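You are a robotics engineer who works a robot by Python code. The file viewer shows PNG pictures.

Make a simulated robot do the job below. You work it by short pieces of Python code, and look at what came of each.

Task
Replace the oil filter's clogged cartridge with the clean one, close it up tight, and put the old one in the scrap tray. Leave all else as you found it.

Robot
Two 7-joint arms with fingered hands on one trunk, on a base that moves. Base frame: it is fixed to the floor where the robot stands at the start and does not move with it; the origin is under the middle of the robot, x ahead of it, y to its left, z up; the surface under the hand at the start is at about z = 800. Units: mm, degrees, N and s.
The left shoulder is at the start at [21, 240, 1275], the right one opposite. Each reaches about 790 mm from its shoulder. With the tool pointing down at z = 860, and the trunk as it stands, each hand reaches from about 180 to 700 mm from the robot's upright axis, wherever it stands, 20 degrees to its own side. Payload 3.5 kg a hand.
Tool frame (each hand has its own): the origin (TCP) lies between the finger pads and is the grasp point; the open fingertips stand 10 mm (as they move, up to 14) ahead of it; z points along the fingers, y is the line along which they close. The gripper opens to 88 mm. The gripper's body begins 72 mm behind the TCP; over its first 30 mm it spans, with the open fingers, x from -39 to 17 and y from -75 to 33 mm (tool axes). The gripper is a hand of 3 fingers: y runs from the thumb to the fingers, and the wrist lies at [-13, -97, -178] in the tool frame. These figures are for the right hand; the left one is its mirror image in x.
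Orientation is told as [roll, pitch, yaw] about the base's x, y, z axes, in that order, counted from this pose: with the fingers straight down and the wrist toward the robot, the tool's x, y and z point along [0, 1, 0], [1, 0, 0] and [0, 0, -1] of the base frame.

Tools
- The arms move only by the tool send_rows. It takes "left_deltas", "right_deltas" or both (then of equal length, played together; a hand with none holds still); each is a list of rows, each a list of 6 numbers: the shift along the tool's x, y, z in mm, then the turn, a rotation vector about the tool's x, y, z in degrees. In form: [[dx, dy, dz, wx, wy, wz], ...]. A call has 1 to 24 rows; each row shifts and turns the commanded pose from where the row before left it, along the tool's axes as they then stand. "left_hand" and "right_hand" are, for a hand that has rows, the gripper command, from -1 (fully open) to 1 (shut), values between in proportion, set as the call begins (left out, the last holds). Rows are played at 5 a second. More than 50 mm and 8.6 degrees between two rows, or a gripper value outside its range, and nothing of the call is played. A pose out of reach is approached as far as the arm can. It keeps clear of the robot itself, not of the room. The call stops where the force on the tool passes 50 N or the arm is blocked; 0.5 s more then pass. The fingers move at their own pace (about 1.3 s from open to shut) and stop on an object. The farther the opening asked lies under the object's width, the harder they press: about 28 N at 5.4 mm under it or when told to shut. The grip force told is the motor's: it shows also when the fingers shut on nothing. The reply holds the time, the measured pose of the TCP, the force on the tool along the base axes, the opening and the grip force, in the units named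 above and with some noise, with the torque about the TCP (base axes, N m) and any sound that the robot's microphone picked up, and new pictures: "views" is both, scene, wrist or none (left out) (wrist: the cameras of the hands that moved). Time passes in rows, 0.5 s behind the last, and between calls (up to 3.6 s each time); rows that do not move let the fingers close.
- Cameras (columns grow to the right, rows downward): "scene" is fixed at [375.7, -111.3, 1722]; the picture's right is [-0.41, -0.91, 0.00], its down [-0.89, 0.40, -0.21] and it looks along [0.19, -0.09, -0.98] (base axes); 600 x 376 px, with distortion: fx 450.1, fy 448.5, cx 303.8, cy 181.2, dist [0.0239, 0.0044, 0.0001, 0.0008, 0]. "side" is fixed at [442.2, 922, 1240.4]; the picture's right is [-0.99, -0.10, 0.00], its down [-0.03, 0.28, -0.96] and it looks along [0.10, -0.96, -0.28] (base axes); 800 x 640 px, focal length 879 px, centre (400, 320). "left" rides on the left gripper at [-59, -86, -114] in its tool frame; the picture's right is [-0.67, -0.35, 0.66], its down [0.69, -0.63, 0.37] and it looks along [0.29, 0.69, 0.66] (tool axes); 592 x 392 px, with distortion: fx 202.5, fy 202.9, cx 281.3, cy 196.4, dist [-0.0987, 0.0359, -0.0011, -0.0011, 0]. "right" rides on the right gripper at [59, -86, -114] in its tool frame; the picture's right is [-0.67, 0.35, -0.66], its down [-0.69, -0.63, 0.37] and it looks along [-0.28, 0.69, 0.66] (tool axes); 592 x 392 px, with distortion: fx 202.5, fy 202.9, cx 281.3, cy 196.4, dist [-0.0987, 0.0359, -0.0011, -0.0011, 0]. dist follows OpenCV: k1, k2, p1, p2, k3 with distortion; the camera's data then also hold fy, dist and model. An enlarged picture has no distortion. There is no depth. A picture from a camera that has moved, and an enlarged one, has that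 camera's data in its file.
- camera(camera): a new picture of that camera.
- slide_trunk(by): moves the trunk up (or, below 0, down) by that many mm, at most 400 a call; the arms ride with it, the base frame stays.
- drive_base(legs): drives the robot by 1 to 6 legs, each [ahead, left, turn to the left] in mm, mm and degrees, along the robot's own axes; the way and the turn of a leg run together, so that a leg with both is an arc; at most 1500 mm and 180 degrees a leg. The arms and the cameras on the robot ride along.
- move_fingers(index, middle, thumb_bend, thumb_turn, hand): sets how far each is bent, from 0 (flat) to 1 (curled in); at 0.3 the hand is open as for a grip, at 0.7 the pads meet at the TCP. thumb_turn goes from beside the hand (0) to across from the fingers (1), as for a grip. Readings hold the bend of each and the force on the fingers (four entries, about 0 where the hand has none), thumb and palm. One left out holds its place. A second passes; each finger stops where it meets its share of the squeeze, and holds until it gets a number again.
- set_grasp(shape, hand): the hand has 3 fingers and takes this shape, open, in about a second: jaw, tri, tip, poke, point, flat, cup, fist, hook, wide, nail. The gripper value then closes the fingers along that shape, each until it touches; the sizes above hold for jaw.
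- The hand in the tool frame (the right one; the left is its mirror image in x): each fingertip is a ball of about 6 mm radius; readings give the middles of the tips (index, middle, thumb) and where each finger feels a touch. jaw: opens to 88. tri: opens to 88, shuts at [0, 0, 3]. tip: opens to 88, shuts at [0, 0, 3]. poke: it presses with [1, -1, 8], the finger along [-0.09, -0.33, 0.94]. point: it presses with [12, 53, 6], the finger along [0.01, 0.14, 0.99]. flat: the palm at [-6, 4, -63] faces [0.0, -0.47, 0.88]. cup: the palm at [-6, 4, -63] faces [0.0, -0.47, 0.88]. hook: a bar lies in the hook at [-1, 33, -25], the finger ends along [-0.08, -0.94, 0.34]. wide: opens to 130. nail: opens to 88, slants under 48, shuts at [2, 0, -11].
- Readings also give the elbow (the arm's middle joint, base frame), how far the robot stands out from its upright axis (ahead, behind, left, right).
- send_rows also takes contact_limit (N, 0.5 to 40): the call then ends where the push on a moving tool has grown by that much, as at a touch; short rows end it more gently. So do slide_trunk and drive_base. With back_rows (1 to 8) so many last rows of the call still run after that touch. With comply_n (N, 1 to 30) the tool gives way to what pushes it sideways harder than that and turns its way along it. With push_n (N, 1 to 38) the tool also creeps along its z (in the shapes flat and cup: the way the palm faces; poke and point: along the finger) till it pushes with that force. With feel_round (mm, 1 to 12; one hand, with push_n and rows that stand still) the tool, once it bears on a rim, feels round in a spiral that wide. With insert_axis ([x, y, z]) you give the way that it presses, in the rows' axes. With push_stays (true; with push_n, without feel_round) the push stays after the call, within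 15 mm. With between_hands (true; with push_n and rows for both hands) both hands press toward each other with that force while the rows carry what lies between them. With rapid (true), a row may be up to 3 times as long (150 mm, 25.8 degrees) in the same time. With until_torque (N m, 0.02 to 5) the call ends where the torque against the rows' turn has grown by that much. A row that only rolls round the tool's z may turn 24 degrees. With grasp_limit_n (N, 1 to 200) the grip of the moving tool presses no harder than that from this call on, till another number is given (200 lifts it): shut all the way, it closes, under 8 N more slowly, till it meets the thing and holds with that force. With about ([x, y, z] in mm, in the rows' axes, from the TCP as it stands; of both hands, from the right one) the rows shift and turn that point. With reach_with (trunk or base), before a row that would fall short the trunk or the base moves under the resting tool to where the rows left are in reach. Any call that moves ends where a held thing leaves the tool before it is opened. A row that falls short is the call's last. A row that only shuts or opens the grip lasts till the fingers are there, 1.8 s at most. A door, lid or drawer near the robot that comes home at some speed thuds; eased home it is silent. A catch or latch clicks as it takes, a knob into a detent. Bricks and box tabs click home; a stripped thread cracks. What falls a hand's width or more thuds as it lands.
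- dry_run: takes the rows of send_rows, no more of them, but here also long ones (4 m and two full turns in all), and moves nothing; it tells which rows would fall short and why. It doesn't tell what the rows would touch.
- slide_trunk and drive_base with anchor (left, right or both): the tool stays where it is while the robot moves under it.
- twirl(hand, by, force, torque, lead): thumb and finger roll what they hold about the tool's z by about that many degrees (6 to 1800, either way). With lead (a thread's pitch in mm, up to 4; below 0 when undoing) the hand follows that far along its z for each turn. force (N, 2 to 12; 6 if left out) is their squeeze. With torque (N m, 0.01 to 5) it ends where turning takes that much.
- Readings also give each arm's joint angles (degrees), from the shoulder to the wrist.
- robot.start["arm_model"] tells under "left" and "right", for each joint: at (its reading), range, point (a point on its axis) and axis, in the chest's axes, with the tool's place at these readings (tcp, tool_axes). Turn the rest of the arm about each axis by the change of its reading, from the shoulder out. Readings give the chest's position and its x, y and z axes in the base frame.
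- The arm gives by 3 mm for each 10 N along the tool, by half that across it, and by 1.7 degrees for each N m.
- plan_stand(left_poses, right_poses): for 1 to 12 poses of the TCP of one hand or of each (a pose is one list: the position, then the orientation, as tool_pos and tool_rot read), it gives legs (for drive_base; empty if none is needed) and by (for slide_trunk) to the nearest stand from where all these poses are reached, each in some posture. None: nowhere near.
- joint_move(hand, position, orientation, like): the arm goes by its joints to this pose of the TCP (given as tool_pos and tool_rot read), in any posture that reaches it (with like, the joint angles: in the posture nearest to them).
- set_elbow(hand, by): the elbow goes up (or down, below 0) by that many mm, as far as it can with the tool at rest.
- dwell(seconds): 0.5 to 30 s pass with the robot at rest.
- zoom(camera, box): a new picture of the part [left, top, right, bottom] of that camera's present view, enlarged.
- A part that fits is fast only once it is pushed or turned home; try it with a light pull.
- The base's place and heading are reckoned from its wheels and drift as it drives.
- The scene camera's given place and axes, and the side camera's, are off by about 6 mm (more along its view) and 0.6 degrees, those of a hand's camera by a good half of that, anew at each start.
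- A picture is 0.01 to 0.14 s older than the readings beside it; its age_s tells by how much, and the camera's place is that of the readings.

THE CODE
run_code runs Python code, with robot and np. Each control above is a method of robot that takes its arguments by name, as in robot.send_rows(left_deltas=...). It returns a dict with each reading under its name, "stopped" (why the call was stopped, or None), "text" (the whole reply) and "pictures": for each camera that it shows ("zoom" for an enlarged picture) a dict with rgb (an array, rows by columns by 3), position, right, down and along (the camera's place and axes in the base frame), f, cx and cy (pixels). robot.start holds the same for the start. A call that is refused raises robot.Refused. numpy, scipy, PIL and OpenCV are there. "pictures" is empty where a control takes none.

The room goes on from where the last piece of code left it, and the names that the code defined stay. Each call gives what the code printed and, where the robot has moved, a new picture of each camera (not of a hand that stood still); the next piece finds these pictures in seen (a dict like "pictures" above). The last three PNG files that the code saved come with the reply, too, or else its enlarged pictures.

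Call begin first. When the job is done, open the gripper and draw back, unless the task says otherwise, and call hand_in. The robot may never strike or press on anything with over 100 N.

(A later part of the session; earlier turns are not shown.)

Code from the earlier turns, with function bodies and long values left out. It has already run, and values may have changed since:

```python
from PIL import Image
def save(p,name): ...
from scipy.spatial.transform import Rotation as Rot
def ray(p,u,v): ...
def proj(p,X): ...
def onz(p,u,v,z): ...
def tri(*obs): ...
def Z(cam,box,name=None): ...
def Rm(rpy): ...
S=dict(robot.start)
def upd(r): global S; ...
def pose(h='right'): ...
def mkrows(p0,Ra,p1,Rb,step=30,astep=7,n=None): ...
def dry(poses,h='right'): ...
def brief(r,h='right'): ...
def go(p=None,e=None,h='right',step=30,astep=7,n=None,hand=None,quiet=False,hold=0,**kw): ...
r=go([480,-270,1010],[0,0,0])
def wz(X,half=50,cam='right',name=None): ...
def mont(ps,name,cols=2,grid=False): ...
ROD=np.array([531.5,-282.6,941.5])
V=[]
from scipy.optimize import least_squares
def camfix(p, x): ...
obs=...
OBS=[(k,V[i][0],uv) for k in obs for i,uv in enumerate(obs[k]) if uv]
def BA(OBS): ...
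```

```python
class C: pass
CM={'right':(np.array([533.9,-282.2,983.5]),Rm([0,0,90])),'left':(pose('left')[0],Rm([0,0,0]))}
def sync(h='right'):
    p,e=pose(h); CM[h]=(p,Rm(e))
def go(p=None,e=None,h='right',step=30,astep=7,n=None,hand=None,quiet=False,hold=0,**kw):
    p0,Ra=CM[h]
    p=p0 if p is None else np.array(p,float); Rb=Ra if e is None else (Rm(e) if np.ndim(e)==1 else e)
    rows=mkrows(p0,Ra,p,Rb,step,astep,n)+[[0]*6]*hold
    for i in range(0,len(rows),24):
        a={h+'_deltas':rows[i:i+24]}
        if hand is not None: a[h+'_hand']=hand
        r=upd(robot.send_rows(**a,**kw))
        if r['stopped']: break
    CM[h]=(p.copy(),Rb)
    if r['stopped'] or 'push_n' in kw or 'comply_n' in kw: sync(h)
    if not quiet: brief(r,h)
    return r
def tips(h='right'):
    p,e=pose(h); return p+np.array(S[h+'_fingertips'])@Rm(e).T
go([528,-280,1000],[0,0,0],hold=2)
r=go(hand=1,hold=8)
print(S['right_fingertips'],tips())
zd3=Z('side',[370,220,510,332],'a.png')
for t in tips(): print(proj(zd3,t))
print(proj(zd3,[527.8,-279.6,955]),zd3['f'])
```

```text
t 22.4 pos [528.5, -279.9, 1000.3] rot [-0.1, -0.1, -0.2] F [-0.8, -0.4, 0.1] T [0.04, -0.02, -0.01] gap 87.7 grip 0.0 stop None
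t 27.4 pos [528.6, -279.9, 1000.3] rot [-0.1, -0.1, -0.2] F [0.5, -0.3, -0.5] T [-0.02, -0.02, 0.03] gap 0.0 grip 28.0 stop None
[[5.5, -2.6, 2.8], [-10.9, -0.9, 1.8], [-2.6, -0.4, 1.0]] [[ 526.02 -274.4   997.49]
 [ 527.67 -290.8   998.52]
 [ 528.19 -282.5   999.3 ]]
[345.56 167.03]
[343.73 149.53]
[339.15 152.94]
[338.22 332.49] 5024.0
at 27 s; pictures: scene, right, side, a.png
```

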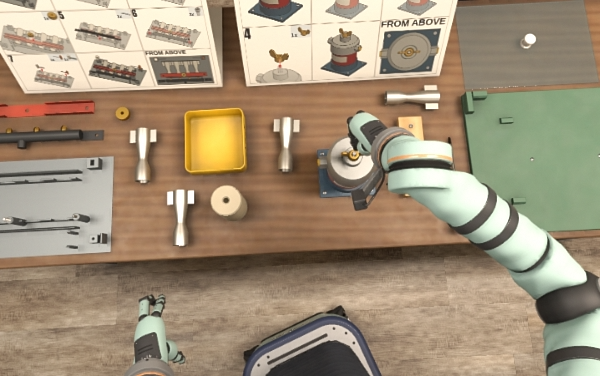

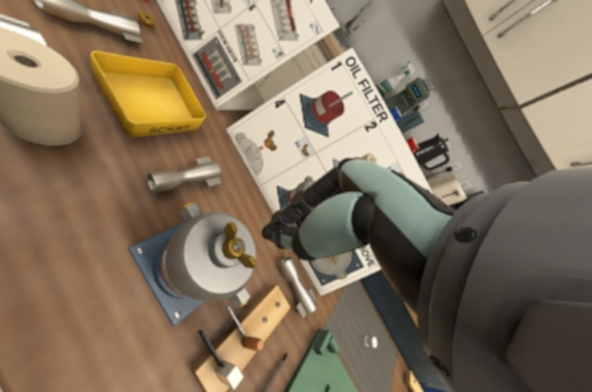

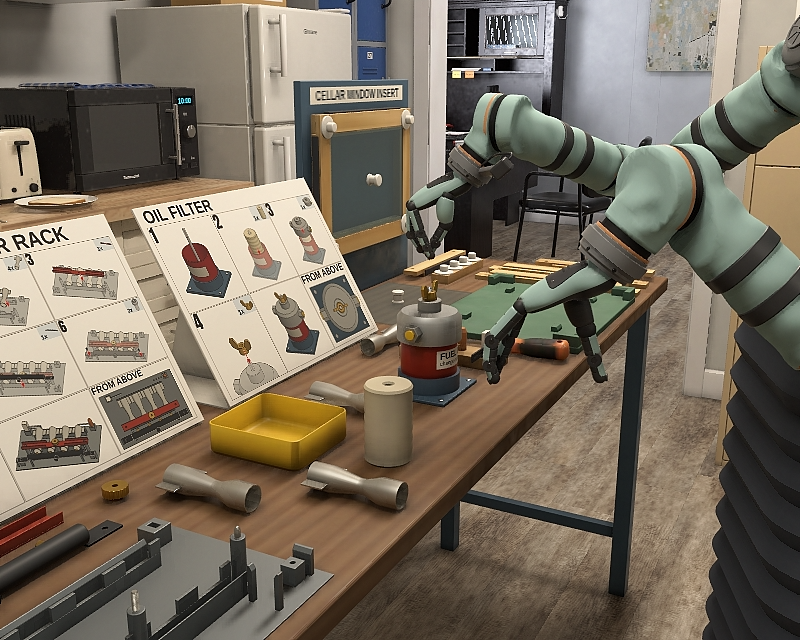

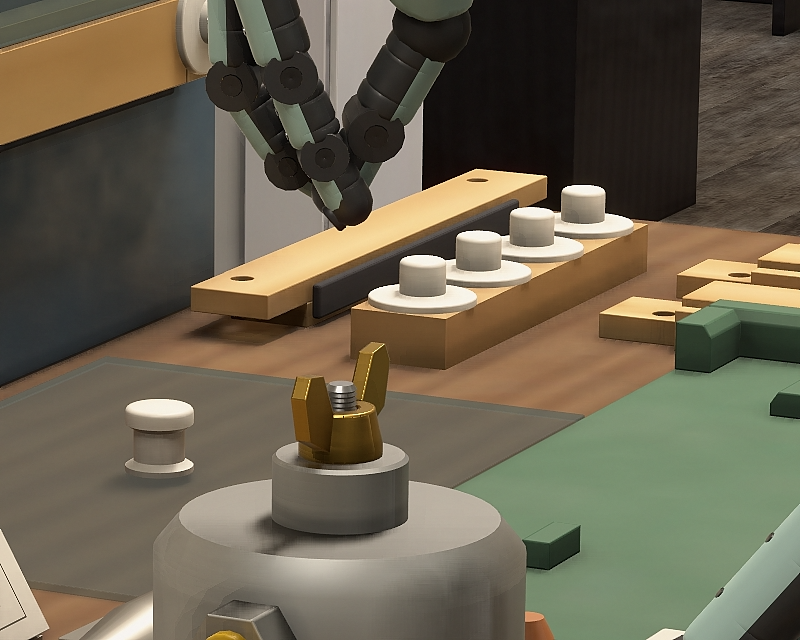

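```python
import time,datetime
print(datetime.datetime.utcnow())
for g in [0.8,0.6,0.4,0.2,0,-0.3,-0.6,-1]:
    r=go(hand=g,hold=3,quiet=True); print(g,r['right_finger_gap'],r['right_fingertips'],r['right_bend'],r['time_s'])
r=upd(robot.set_grasp(shape='tri',hand='right'))
for g in [-0.5,0,0.4,0.6,0.8]:
    r=go(hand=g,hold=3,quiet=True); print('tri',g,r['right_finger_gap'],r['right_fingertips'],r['right_bend'],r['time_s'])
r=upd(robot.set_grasp(shape='tip',hand='right'))
for g in [-0.5,0,0.4,0.6,0.8]:
    r=go(hand=g,hold=3,quiet=True); print('tip',g,r['right_finger_gap'],r['right_fingertips'],r['right_bend'],r['time_s'])
r=upd(robot.set_grasp(shape='jaw',hand='right'))
r=go(hand=0.55,hold=5)
zd3=Z('side',[370,220,510,332],'a.png')
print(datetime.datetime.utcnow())
```

```text
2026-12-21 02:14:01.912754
0.8 7.3 [[5.4, 9.9, 3.1], [-10.1, 10.3, 4.3], [-0.5, -11.4, 3.1]] [0.66, 0.66, 0.67, 1.0] 29.0
0.6 16.2 [[4.8, 14.8, 3.5], [-9.8, 13.7, 4.0], [-0.2, -14.4, 3.6]] [0.62, 0.62, 0.63, 1.0] 30.4
0.4 25.1 [[4.6, 19.1, 2.7], [-10.0, 19.2, 4.1], [-0.1, -20.5, 2.9]] [0.58, 0.58, 0.59, 1.0] 31.8
0.2 33.2 [[4.8, 24.6, 2.7], [-9.5, 23.1, 3.4], [0.3, -24.1, 2.7]] [0.54, 0.54, 0.56, 1.0] 33.2
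0 42.1 [[4.7, 27.4, 3.0], [-10.0, 28.4, 4.8], [-0.3, -29.3, 3.5]] [0.5, 0.5, 0.51, 1.0] 34.6
-0.3 57.5 [[4.7, 33.5, 2.8], [-10.1, 34.8, 4.0], [-1.8, -35.5, 3.3]] [0.44, 0.44, 0.44, 1.0] 36.0
-0.6 70.7 [[4.6, 41.0, 3.2], [-9.5, 40.5, 3.7], [-0.6, -41.7, 3.5]] [0.38, 0.38, 0.38, 0.98] 37.2
-1 82.3 [[5.5, 48.0, 2.8], [-9.2, 48.9, 4.4], [-0.3, -49.7, 0.9]] [0.31, 0.31, 0.33, 0.97] 43.0
tri -0.5 66.4 [[7.5, 37.5, 2.8], [-6.6, 39.4, 2.9], [0.2, -40.2, 2.6]] [0.41, 0.4, 0.39, 0.99] 45.5
tri 0 43.1 [[6.6, 28.0, 2.9], [-7.3, 27.5, 3.3], [-0.6, -28.4, 2.7]] [0.5, 0.5, 0.51, 1.0] 47.1
tri 0.4 27.2 [[7.5, 20.3, 4.3], [-7.3, 18.9, 2.7], [0.6, -20.6, 2.3]] [0.57, 0.58, 0.57, 1.0] 48.7
tri 0.6 16.3 [[7.8, 15.5, 3.5], [-7.9, 15.3, 2.8], [0.3, -14.6, 3.1]] [0.62, 0.62, 0.64, 1.0] 50.3
tri 0.8 7.4 [[8.2, 9.5, 2.3], [-7.6, 9.5, 3.4], [0.2, -10.9, 2.8]] [0.66, 0.66, 0.67, 1.0] 51.7
tip -0.5 67.6 [[-0.4, 39.1, 4.1], [-7.8, -2.8, -39.2], [0.7, -40.2, 2.2]] [0.39, 0.93, 0.39, 0.99] 54.2
tip 0 43.6 [[0.1, 28.6, 3.1], [-7.4, -4.3, -39.5], [0.6, -28.5, 1.5]] [0.49, 0.93, 0.51, 1.0] 56.4
tip 0.4 27.2 [[-0.1, 18.9, 2.5], [-6.7, -3.5, -38.9], [-0.1, -19.9, 1.9]] [0.58, 0.93, 0.57, 1.0] 58.2
tip 0.6 15.4 [[-0.9, 13.5, 3.9], [-6.5, -2.8, -39.9], [0.8, -14.6, 3.4]] [0.61, 0.93, 0.62, 1.0] 59.8
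tip 0.8 8.9 [[1.0, 9.5, 2.9], [-6.9, -2.9, -38.8], [-0.2, -10.9, 2.9]] [0.66, 0.93, 0.66, 1.0] 61.2
t 64.8 pos [528.6, -279.9, 1000.3] rot [-0.1, -0.1, -0.2] F [-0.3, 0.1, -0.5] T [-0.02, 0.0, -0.01] gap 20.1 grip 0.0 stop None
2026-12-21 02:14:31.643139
at 65 s; pictures: scene, right, side, a.png
```

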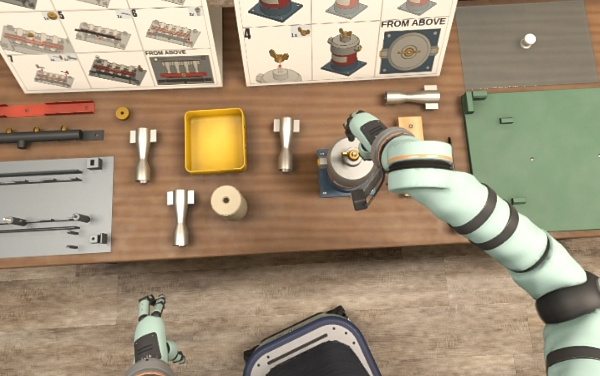

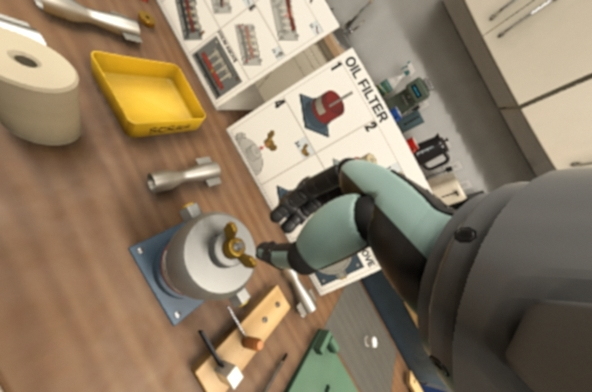

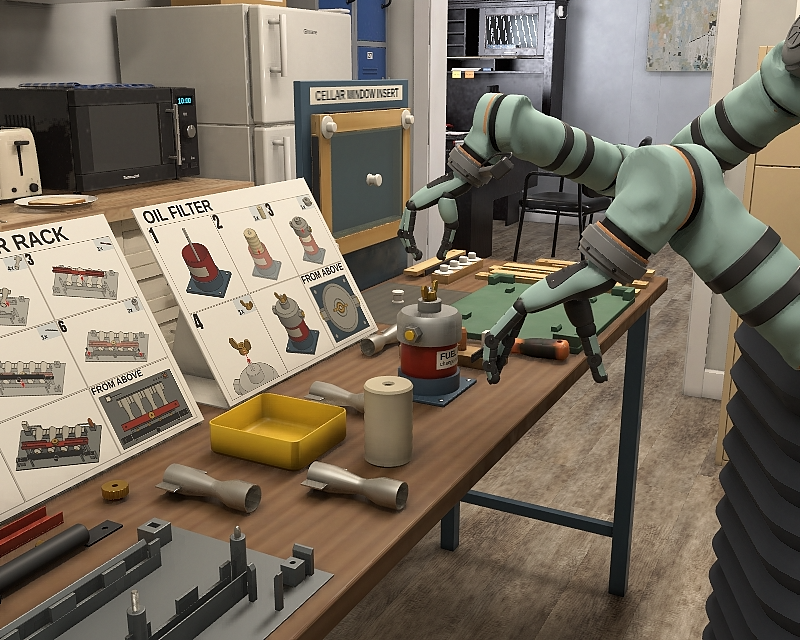

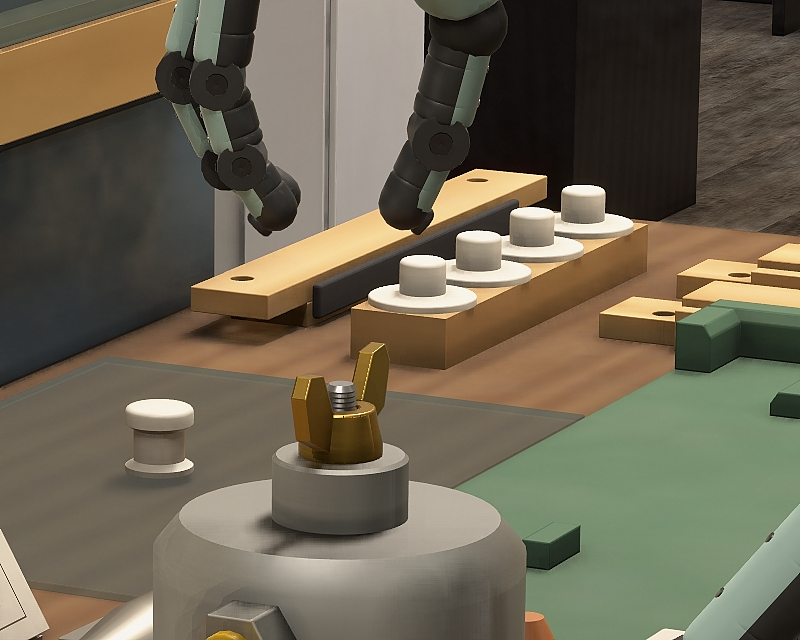

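```python
RX=np.array([527.8,-279.6])
def settle(p,e,h='right',tol=0.7,it=3,**kw):
    # closed-loop: make the measured pose equal p
    p=np.array(p,float)
    for i in range(it):
        m,me=pose(h); err=p-m
        dR=Rm(e)@Rm(me).T
        if np.linalg.norm(err)<tol and np.degrees(Rot.from_matrix(dR).magnitude())<0.5: break
        go(CM[h][0]+err,dR@CM[h][1],h=h,hold=2,quiet=True,**kw)
    print('settled',pose(h))
upd(robot.set_grasp(shape='tri',hand='right'))
go([*RX,965],[0,0,-21.6],hand=-0.1,hold=3)
settle([*RX,965],[0,0,-21.6])
go(CM['right'][0]+[0,0,-21],step=4,contact_limit=4)
zd3=Z('side',[370,250,510,362],'a.png')
w=wz([*RX,944],name='b.png')
print(tips())
```

```text
t 67.2 pos [526.1, -279.3, 966.7] rot [0.0, 0.0, -21.7] F [-0.6, 0.5, 0.5] T [0.0, 0.02, 0.0] gap 48.3 grip 0.0 stop None
settled (array([ 528.4, -279.7,  964.8]), array([  0. ,   0. , -21.7]))
t 69.4 pos [527.3, -278.8, 943.6] rot [0.0, 0.0, -21.5] F [-0.1, 0.1, 1.0] T [-0.01, -0.01, 0.04] gap 48.3 grip 0.0 stop None
[[ 558.09 -283.3   939.4 ]
 [ 552.24 -297.33  941.  ]
 [ 499.14 -267.06  940.4 ]]
at 69 s; pictures: scene, right, side, a.png, b.png
```

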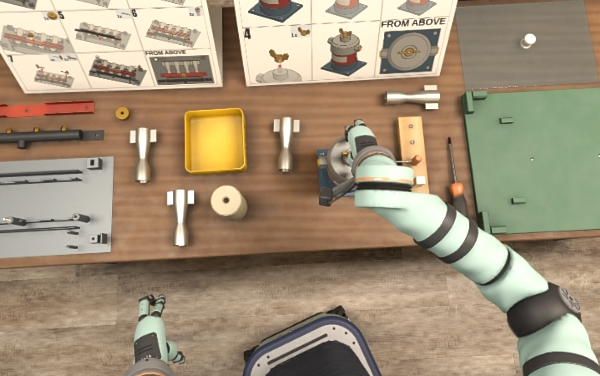

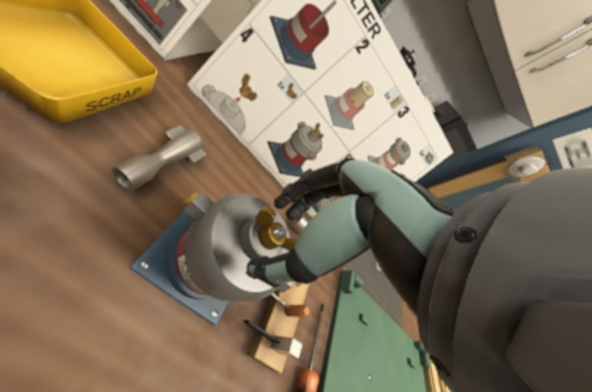

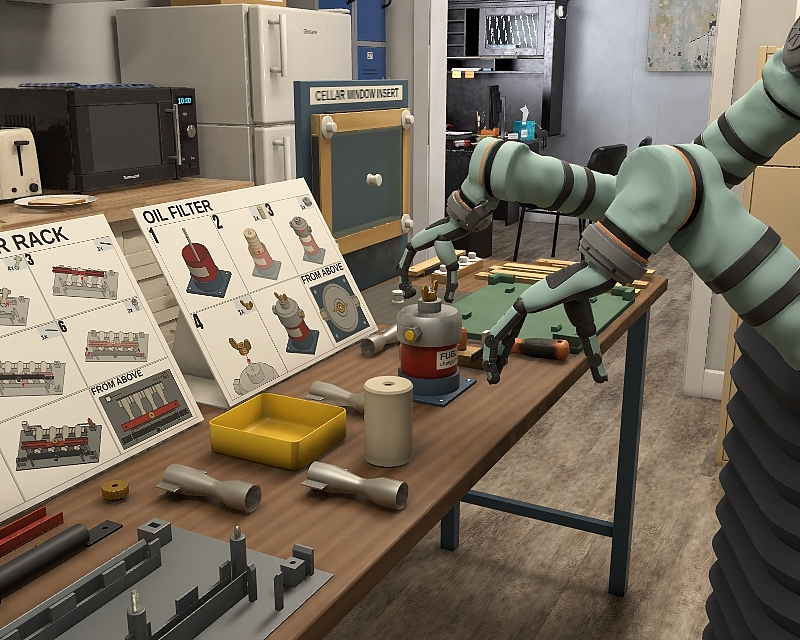

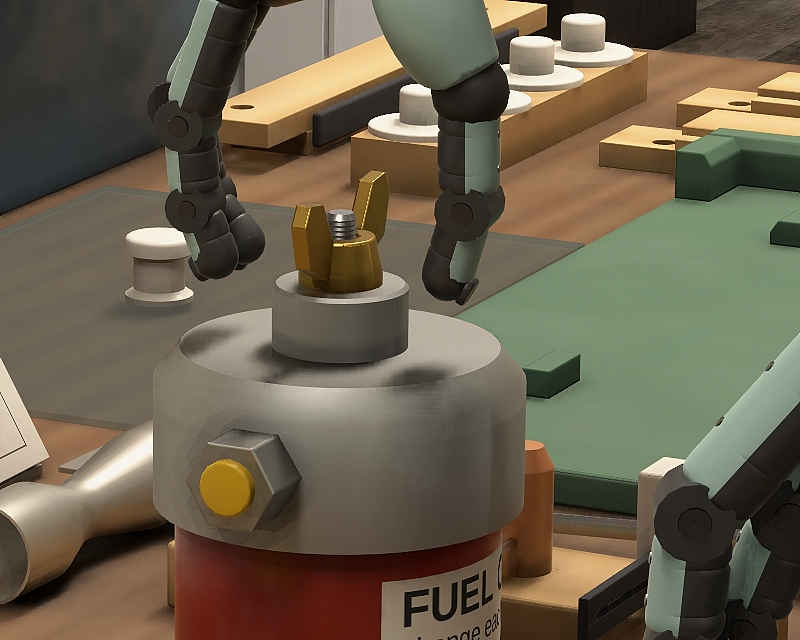

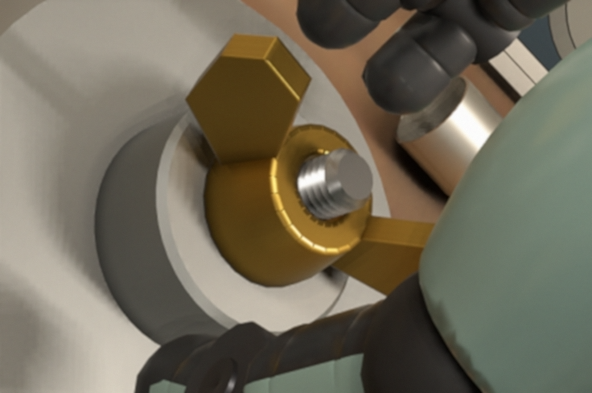

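```python
def fing(h='right'):
    print('  tips',S[h+'_fingertips'],'ff',S[h+'_finger forces'],'bend',S[h+'_bend'])
go(CM['right'][0]+[0.3,-0.5,1.5],hold=1)
r=go(hand=1,hold=8,grasp_limit_n=20); fing()
print(r['text'])
zd3=Z('side',[370,250,510,362],'a.png')
w=wz([*RX,944],name='b.png')
```

```text
t 69.9 pos [529.5, -278.4, 944.9] rot [0.0, 0.0, -21.5] F [-0.6, 0.5, 1.0] T [0.0, -0.01, 0.01] gap 48.3 grip 0.0 stop None
t 73.6 pos [529.3, -279.1, 944.8] rot [0.1, -0.2, -21.5] F [-1.9, 3.9, -0.8] T [-0.02, -0.1, -0.05] gap 13.1 grip 20.2 stop None
  tips [[7.2, 11.6, 3.9], [-8.5, 10.3, 1.2], [1.0, -13.9, 1.9]] ff [9.7, 5.3, 0.1, 0.1, 16.1, 0.0] bend [0.64, 0.69, 0.61, 1.0]
time_s: 73.6
left_tool_pos: [387.2, 120.6, 967.5]
left_tool_rot: [0.1, 0.0, 0.0]
left_ft_force: [-0.1, -0.4, 0.2]
left_mean force: [0.14, 0.02, -0.02]
left_wrist_torque: [0.02, 0.06, 0.0]
left_finger_gap: 87.7
left_grip_force: 0.0
left_shape: jaw
left_bend: [0.3, 0.3, 0.3, 0.97]
left_finger forces: [0.0, 0.0, 0.0, 0.0, 0.0, 0.0]
left_fingertips: [[-5.0, 49.1, 2.3], [8.7, 49.8, 2.7], [0.2, -50.7, 1.1]]
left_joint angles: [5.1, -7.1, -17.2, 126.8, 23.2, -117.5, 49.9]
left_elbow: [62.2, 194.3, 980.2]
right_tool_pos: [529.3, -279.1, 944.8]
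right_tool_rot: [0.1, -0.2, -21.5]
right_ft_force: [-1.9, 3.9, -0.8]
right_mean force: [-0.72, 1.04, 0.12]
right_wrist_torque: [-0.02, -0.1, -0.05]
right_finger_gap: 13.1
right_grip_force: 20.2
right_shape: tri
right_bend: [0.64, 0.69, 0.61, 1.0]
right_finger forces: [9.7, 5.3, 0.1, 0.1, 16.1, 0.0]
right_fingertips: [[7.2, 11.6, 3.9], [-8.5, 10.3, 1.2], [1.0, -13.9, 1.9]]
right_touch: [[4.1, 13.3, 10.6], [-6.7, 5.9, 1.7], [-0.8, -11.0, 2.3]]
right_joint angles: [28.7, 34.9, -22.9, 97.2, 45.1, -100.0, 82.5]
right_elbow: [185.8, -387.7, 1064.4]
right joints allow a turn about the tool's z of: [100.0, -140.0]
trunk travel left (down, up): [-350.0, 105.0]
robot x, y, heading: [1.1, 2.2, -0.2]
stands out: [570.0, 237.0, 301.0, 465.0]
chest position: [-19.0, -0.4, 1274.7]
chest axes: [[0.9995, 0.0, -0.0322], [0.0, 1.0, 0.0002], [0.0322, -0.0002, 0.9995]]
at 74 s; pictures: scene, right, side, a.png, b.png
```

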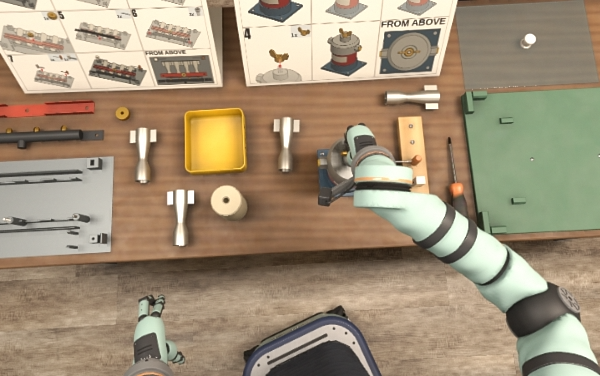

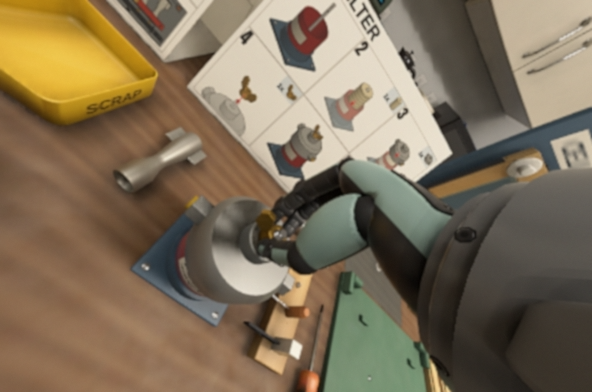

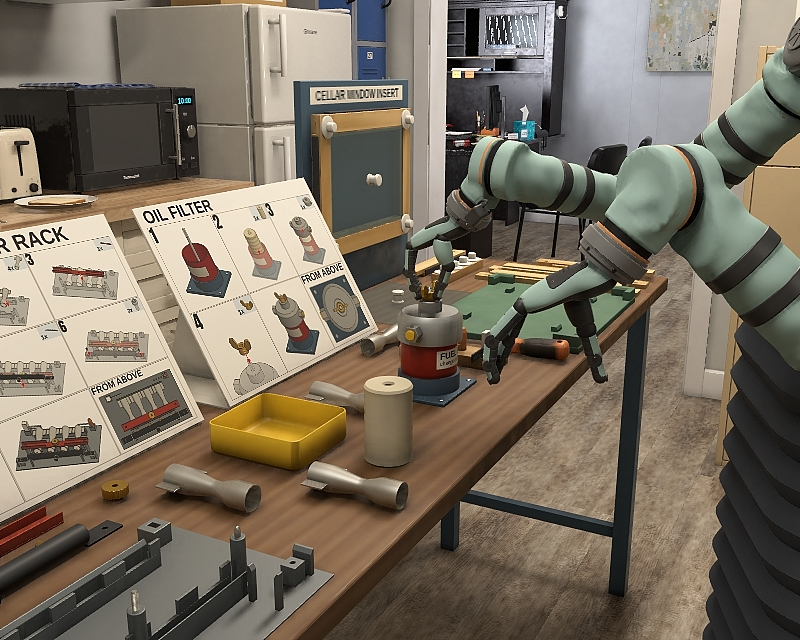

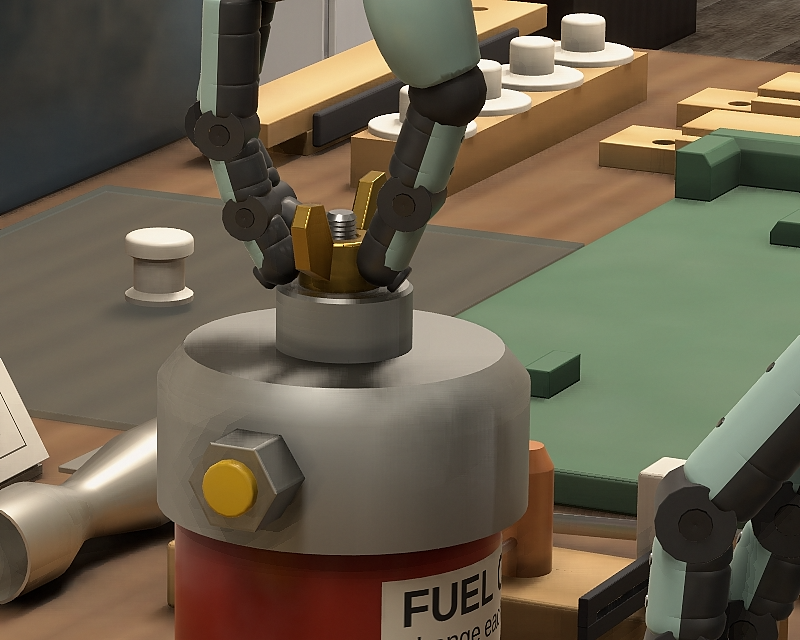

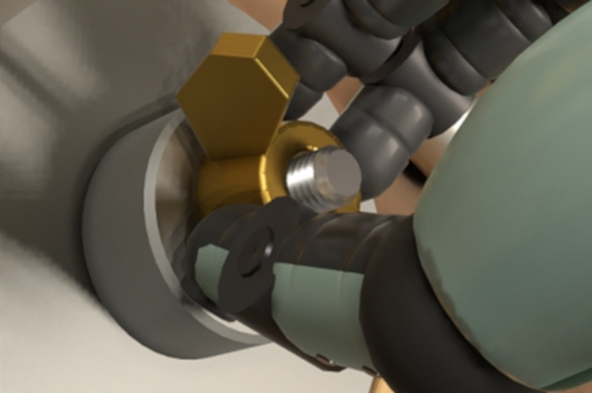

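```python
go(hand=0.2,hold=3,quiet=True)
go(CM['right'][0]+[-1,0,1.6],hold=2)
r=go(hand=1,hold=8,grasp_limit_n=22); fing(); print(r['right_touch'],r['right_mean force'])
yaw=-21.6
for k in range(4):
    yaw+=6
    r=go(e=[0,0,yaw],n=2,hold=2); fing()
zd3=Z('side',[370,250,510,362],'a.png')
w=wz([*RX,944],name='b.png')
```

```text
t 76.3 pos [528.2, -279.4, 946.2] rot [0.0, -0.1, -21.6] F [-0.1, -0.9, -0.8] T [-0.01, 0.04, 0.01] gap 35.1 grip 0.0 stop None
t 79.3 pos [528.2, -279.3, 946.2] rot [0.1, 0.1, -21.5] F [-0.3, -0.2, -0.2] T [-0.02, -0.01, 0.06] gap 11.2 grip 16.1 stop None
  tips [[6.9, 10.5, 2.5], [-8.1, 9.0, 3.3], [-0.8, -14.0, 2.5]] ff [8.0, 5.8, 0.0, 0.1, 13.4, 0.0] bend [0.67, 0.68, 0.62, 1.0]
[[6.2, 5.7, 3.3], [-6.2, 6.2, 2.6], [-0.1, -10.8, 2.2]] [0.0, -0.12, 0.16]
t 80.3 pos [528.0, -279.6, 946.3] rot [0.0, 0.0, -15.8] F [-0.7, 0.5, 0.1] T [0.02, 0.0, -0.03] gap 11.3 grip 15.9 stop None
  tips [[6.9, 10.5, 2.5], [-8.6, 8.1, 3.1], [0.4, -13.7, 1.5]] ff [8.0, 5.5, 0.1, 0.0, 13.0, 0.0] bend [0.66, 0.68, 0.62, 1.0]
t 81.6 pos [528.8, -280.9, 946.7] rot [0.0, 0.1, -9.8] F [-0.9, -2.6, 0.4] T [-0.02, -0.04, -0.05] gap 10.6 grip 22.0 stop None
  tips [[7.6, 8.5, 2.8], [-8.6, 8.1, 3.1], [0.8, -14.1, 1.9]] ff [10.5, 6.7, 0.1, 0.1, 16.9, 0.0] bend [0.67, 0.69, 0.62, 1.0]
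t 82.9 pos [528.4, -280.4, 946.9] rot [0.1, 0.0, -3.8] F [1.2, 0.6, 0.1] T [0.0, -0.03, 0.01] gap 10.2 grip 16.5 stop None
  tips [[7.9, 9.7, 2.4], [-7.9, 9.7, 2.0], [0.4, -13.5, 1.8]] ff [10.0, 6.0, 0.1, 0.1, 12.2, 0.0] bend [0.66, 0.68, 0.62, 1.0]
t 84.2 pos [528.5, -280.6, 946.8] rot [0.3, 0.0, 2.3] F [1.5, -0.3, 0.3] T [-0.05, -0.04, -0.04] gap 10.5 grip 20.7 stop None
  tips [[5.6, 11.0, 3.0], [-7.5, 9.2, 3.1], [0.4, -13.5, 1.8]] ff [11.7, 8.1, 0.1, 0.0, 13.7, 0.0] bend [0.66, 0.68, 0.62, 1.0]
at 84 s; pictures: scene, right, side, a.png, b.png
```

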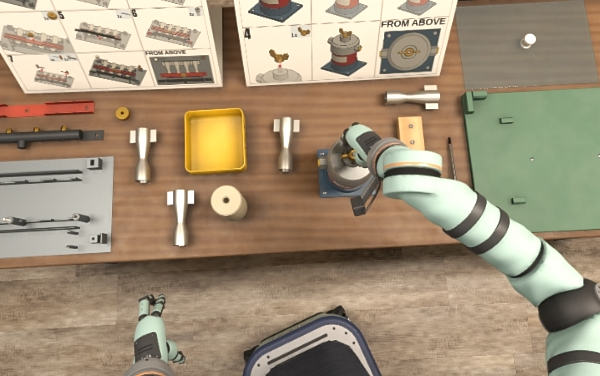

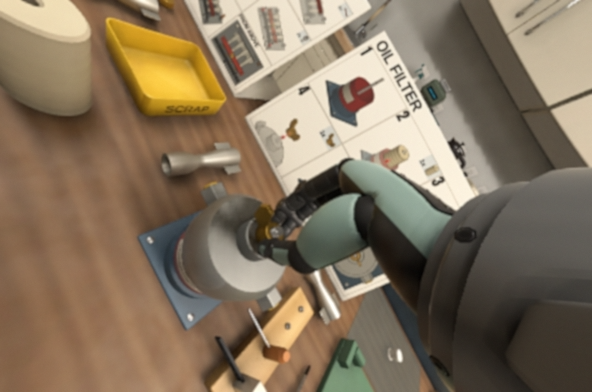

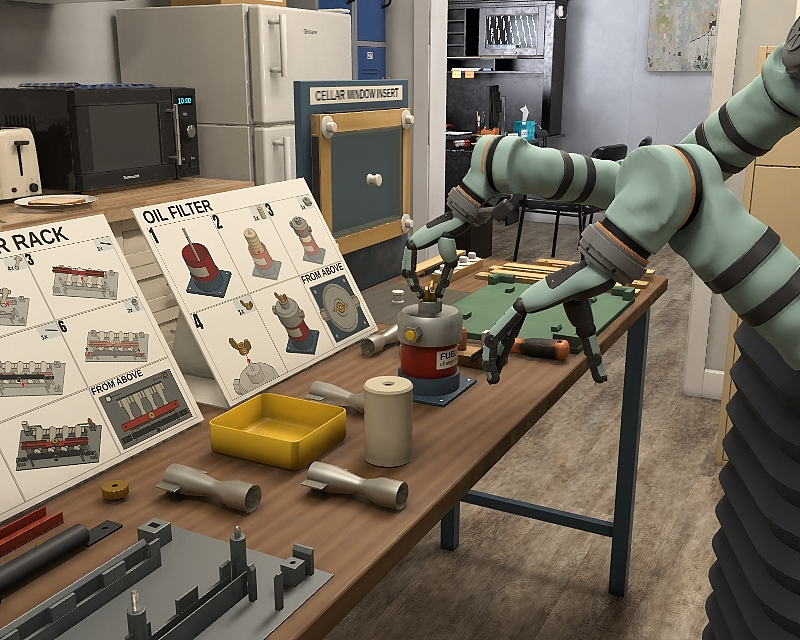

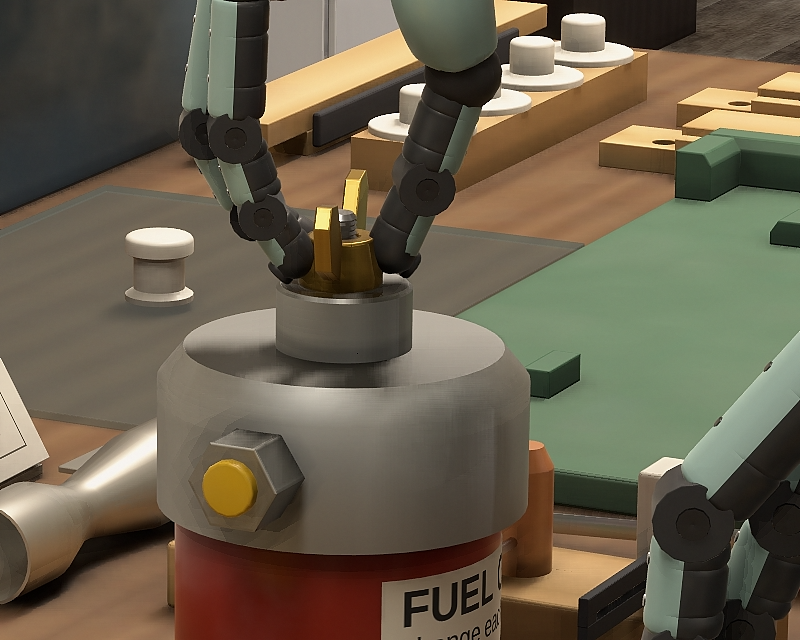

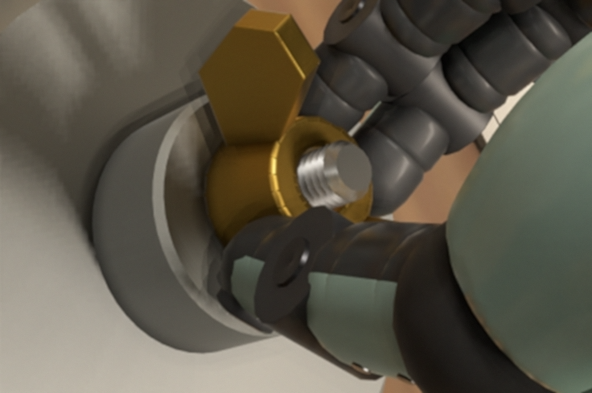

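```python
def crop(p,box): return p['rgb'][box[1]:box[3],box[0]:box[2]]
SB=[370,250,510,362]
def sidecrop(): return crop(Z('side',SB),(200,80,500,380))
r=go(CM['right'][0]+[0,0,0.3],[0,0,70],astep=6,hold=2); fing()
ims=[sidecrop()]
go(hand=-0.5,hold=3)
ims.append(sidecrop())
go(e=[0,0,-20],astep=8,quiet=True); ims.append(sidecrop())
go(e=[0,0,-110],astep=8,hold=2)
ims.append(sidecrop())
mont(ims,'a.png',cols=4)
w=wz([*RX,944],name='b.png')
```

```text
t 87.5 pos [528.0, -277.4, 947.3] rot [0.4, -0.2, 70.0] F [-2.2, 5.4, -0.6] T [0.07, -0.02, -0.02] gap 6.8 grip 21.8 stop None
  tips [[5.4, 10.0, 3.6], [-7.7, 9.2, 4.2], [-1.6, -13.1, 1.6]] ff [15.8, 10.3, 0.0, 0.1, 19.2, 0.0] bend [0.66, 0.67, 0.63, 1.0]
t 90.0 pos [527.6, -278.5, 946.7] rot [0.5, -0.2, 70.0] F [-0.2, -0.1, 0.2] T [0.0, -0.02, 0.0] gap 65.1 grip 0.0 stop None
t 96.5 pos [528.2, -281.5, 945.7] rot [-0.3, 0.1, -110.1] F [-0.1, 0.6, 0.2] T [-0.03, 0.02, -0.02] gap 65.1 grip 0.0 stop None
at 96 s; pictures: scene, right, side, a.png, b.png
```

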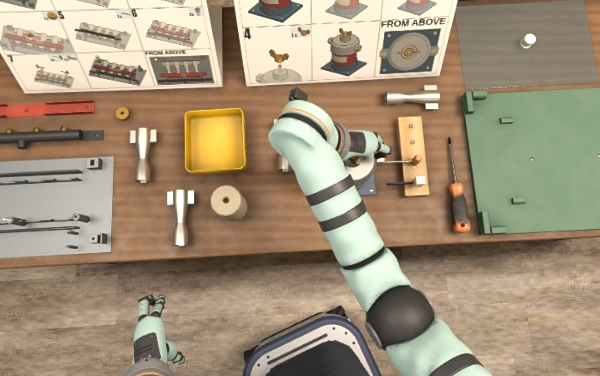

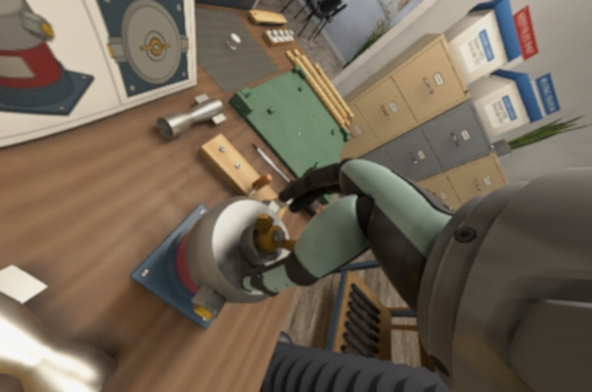

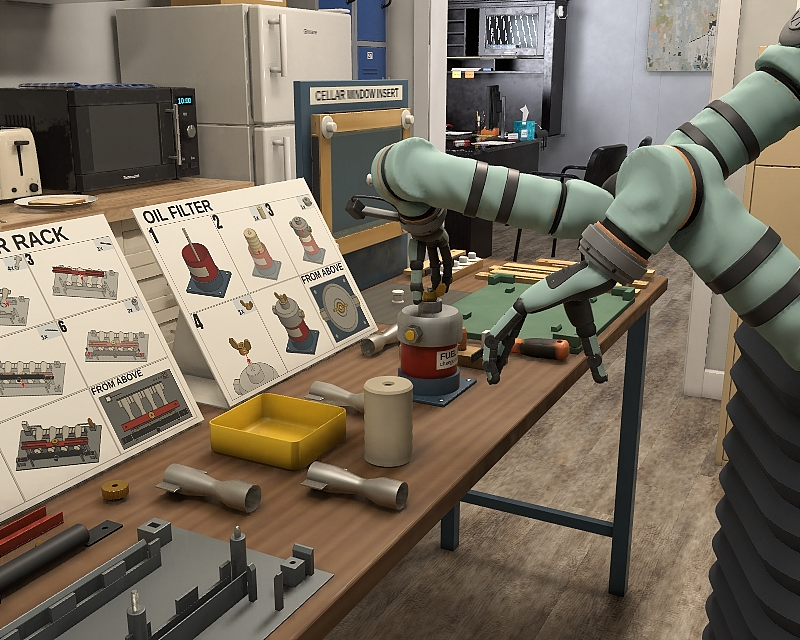

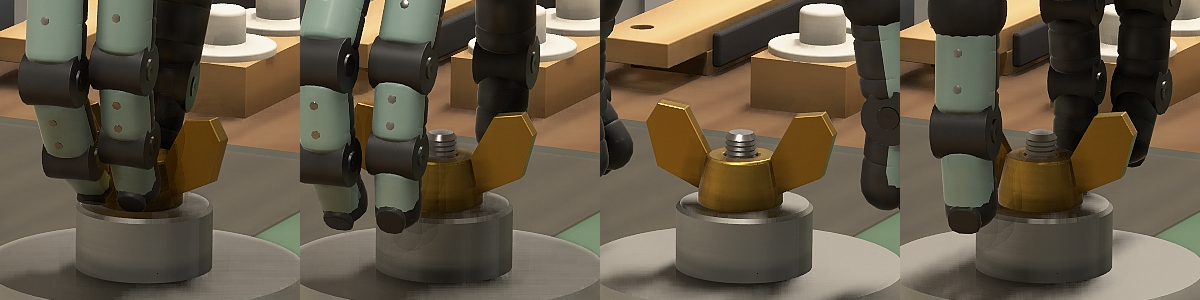

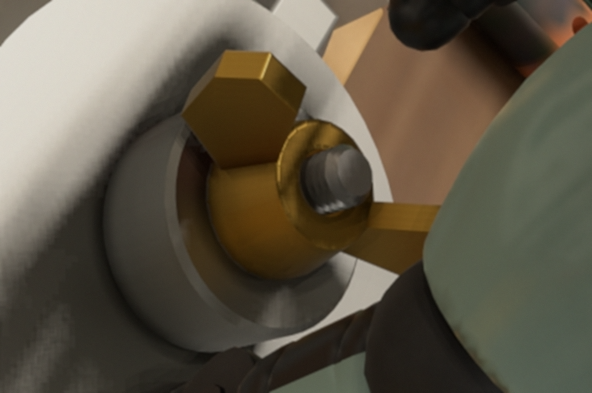

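```python
print(CM['right'][0],pose())
OFF={}
OFF[-110]=CM['right'][0]-pose()[0]
OFF[70]=CM['right'][0]-np.array([527.6,-278.5,946.7])
OFF[-20]=(OFF[-110]+OFF[70])/2
print(OFF)
GX=np.array([528.0,-279.6])
def mf(): return np.array(S.get('right_mean force'))
def swing(y0,y1,z0,z1,astep=8,hold=0,**kw):
    # turn about the nut's axis in two halves
    o0=OFF[y0];o1=OFF[y1]
    r=go(np.r_[GX,(z0+z1)/2]+(o0+o1)/2,[0,0,(y0+y1)/2],astep=astep,quiet=True,**kw)
    if r['stopped']: brief(r); return r
    return go(np.r_[GX,z1]+o1,[0,0,y1],astep=astep,hold=hold,**kw)
def undo_stroke(z,dz):
    go(np.r_[GX,z]+OFF[-110],[0,0,-110],hold=2,quiet=True); print('at',pose()[0])
    go(hand=1,hold=6,grasp_limit_n=15); fing()
    swing(-110,70,z,z+dz,hold=3); fing(); f0=mf()
    p=CM['right'][0].copy()
    go(p+[0,0,2],hold=4,quiet=True); f1=mf(); zz=pose()[0][2]
    print('pull',f0,f1,zz)
    held=f1[2]-f0[2]<-1.5
    if held: go(p,hold=1,quiet=True)
    return held
def back(z):
    go(hand=-0.5,hold=3,quiet=True)
    go(np.r_[GX,z]+OFF[-20],[0,0,-20],astep=8,quiet=True); im=sidecrop()
    go(np.r_[GX,z]+OFF[-110],[0,0,-110],astep=8,quiet=True)
    return im
z=946.6; ims=[ims[2]]
for k in range(2):
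    held=undo_stroke(z,1.2); z+=1.2
    if not held: break
    ims.append(back(z))
mont(ims,'a.png',cols=4)
```

```text
[ 528.8 -280.4  945.7] (array([ 528.2, -281.5,  945.7]), array([  -0.3,    0.1, -110.1]))
{-110: array([ 0.6,  1.1, -0. ]), 70: array([ 1.2, -1.9, -1. ]), -20: array([ 0.9, -0.4, -0.5])}
at [ 528.8 -278.2  947.6]
t 101.1 pos [528.5, -279.9, 947.4] rot [-0.3, 0.0, -110.1] F [-0.4, -2.3, -0.4] T [0.0, 0.02, 0.0] gap 9.2 grip 15.2 stop None
  tips [[7.6, 9.0, 3.3], [-7.8, 10.9, 3.9], [1.2, -13.1, 1.5]] ff [6.8, 7.7, 0.0, 0.0, 12.7, 0.1] bend [0.67, 0.65, 0.64, 1.0]
t 107.0 pos [525.3, -279.2, 947.3] rot [0.0, -0.2, 70.0] F [-9.2, 4.8, 3.2] T [0.02, 0.03, -0.05] gap 9.4 grip 14.8 stop None
  tips [[7.0, 8.8, 3.6], [-6.7, 12.1, 3.8], [0.9, -12.3, 1.7]] ff [9.6, 11.1, 0.1, 0.1, 15.5, 0.0] bend [0.67, 0.64, 0.64, 1.0]
pull [-8.16  6.1   1.97] [-10.08   7.84  -1.27] 947.7
at [ 527.1 -277.8  948.4]
t 122.5 pos [527.7, -278.6, 948.0] rot [-0.1, -0.2, -110.2] F [-1.1, -2.8, -0.3] T [-0.05, 0.04, -0.01] gap 11.8 grip 15.3 stop None
  tips [[6.8, 9.0, 2.8], [-7.2, 11.4, 2.4], [-0.1, -13.1, 2.4]] ff [7.5, 10.1, 0.0, 0.0, 12.8, 0.1] bend [0.67, 0.65, 0.62, 1.0]
t 128.5 pos [527.9, -279.6, 948.6] rot [0.0, -0.2, 70.1] F [-7.9, 5.0, 1.2] T [0.02, -0.03, -0.06] gap 11.8 grip 14.4 stop None
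  tips [[8.7, 10.5, 2.6], [-8.4, 11.1, 4.0], [-0.4, -12.1, 1.9]] ff [8.6, 7.5, 0.1, 0.1, 12.7, 0.0] bend [0.66, 0.65, 0.63, 1.0]
pull [-5.63  5.13  0.72] [-5.67  5.73 -2.88] 948.1
at 139 s; pictures: scene, right, side, a.png
```

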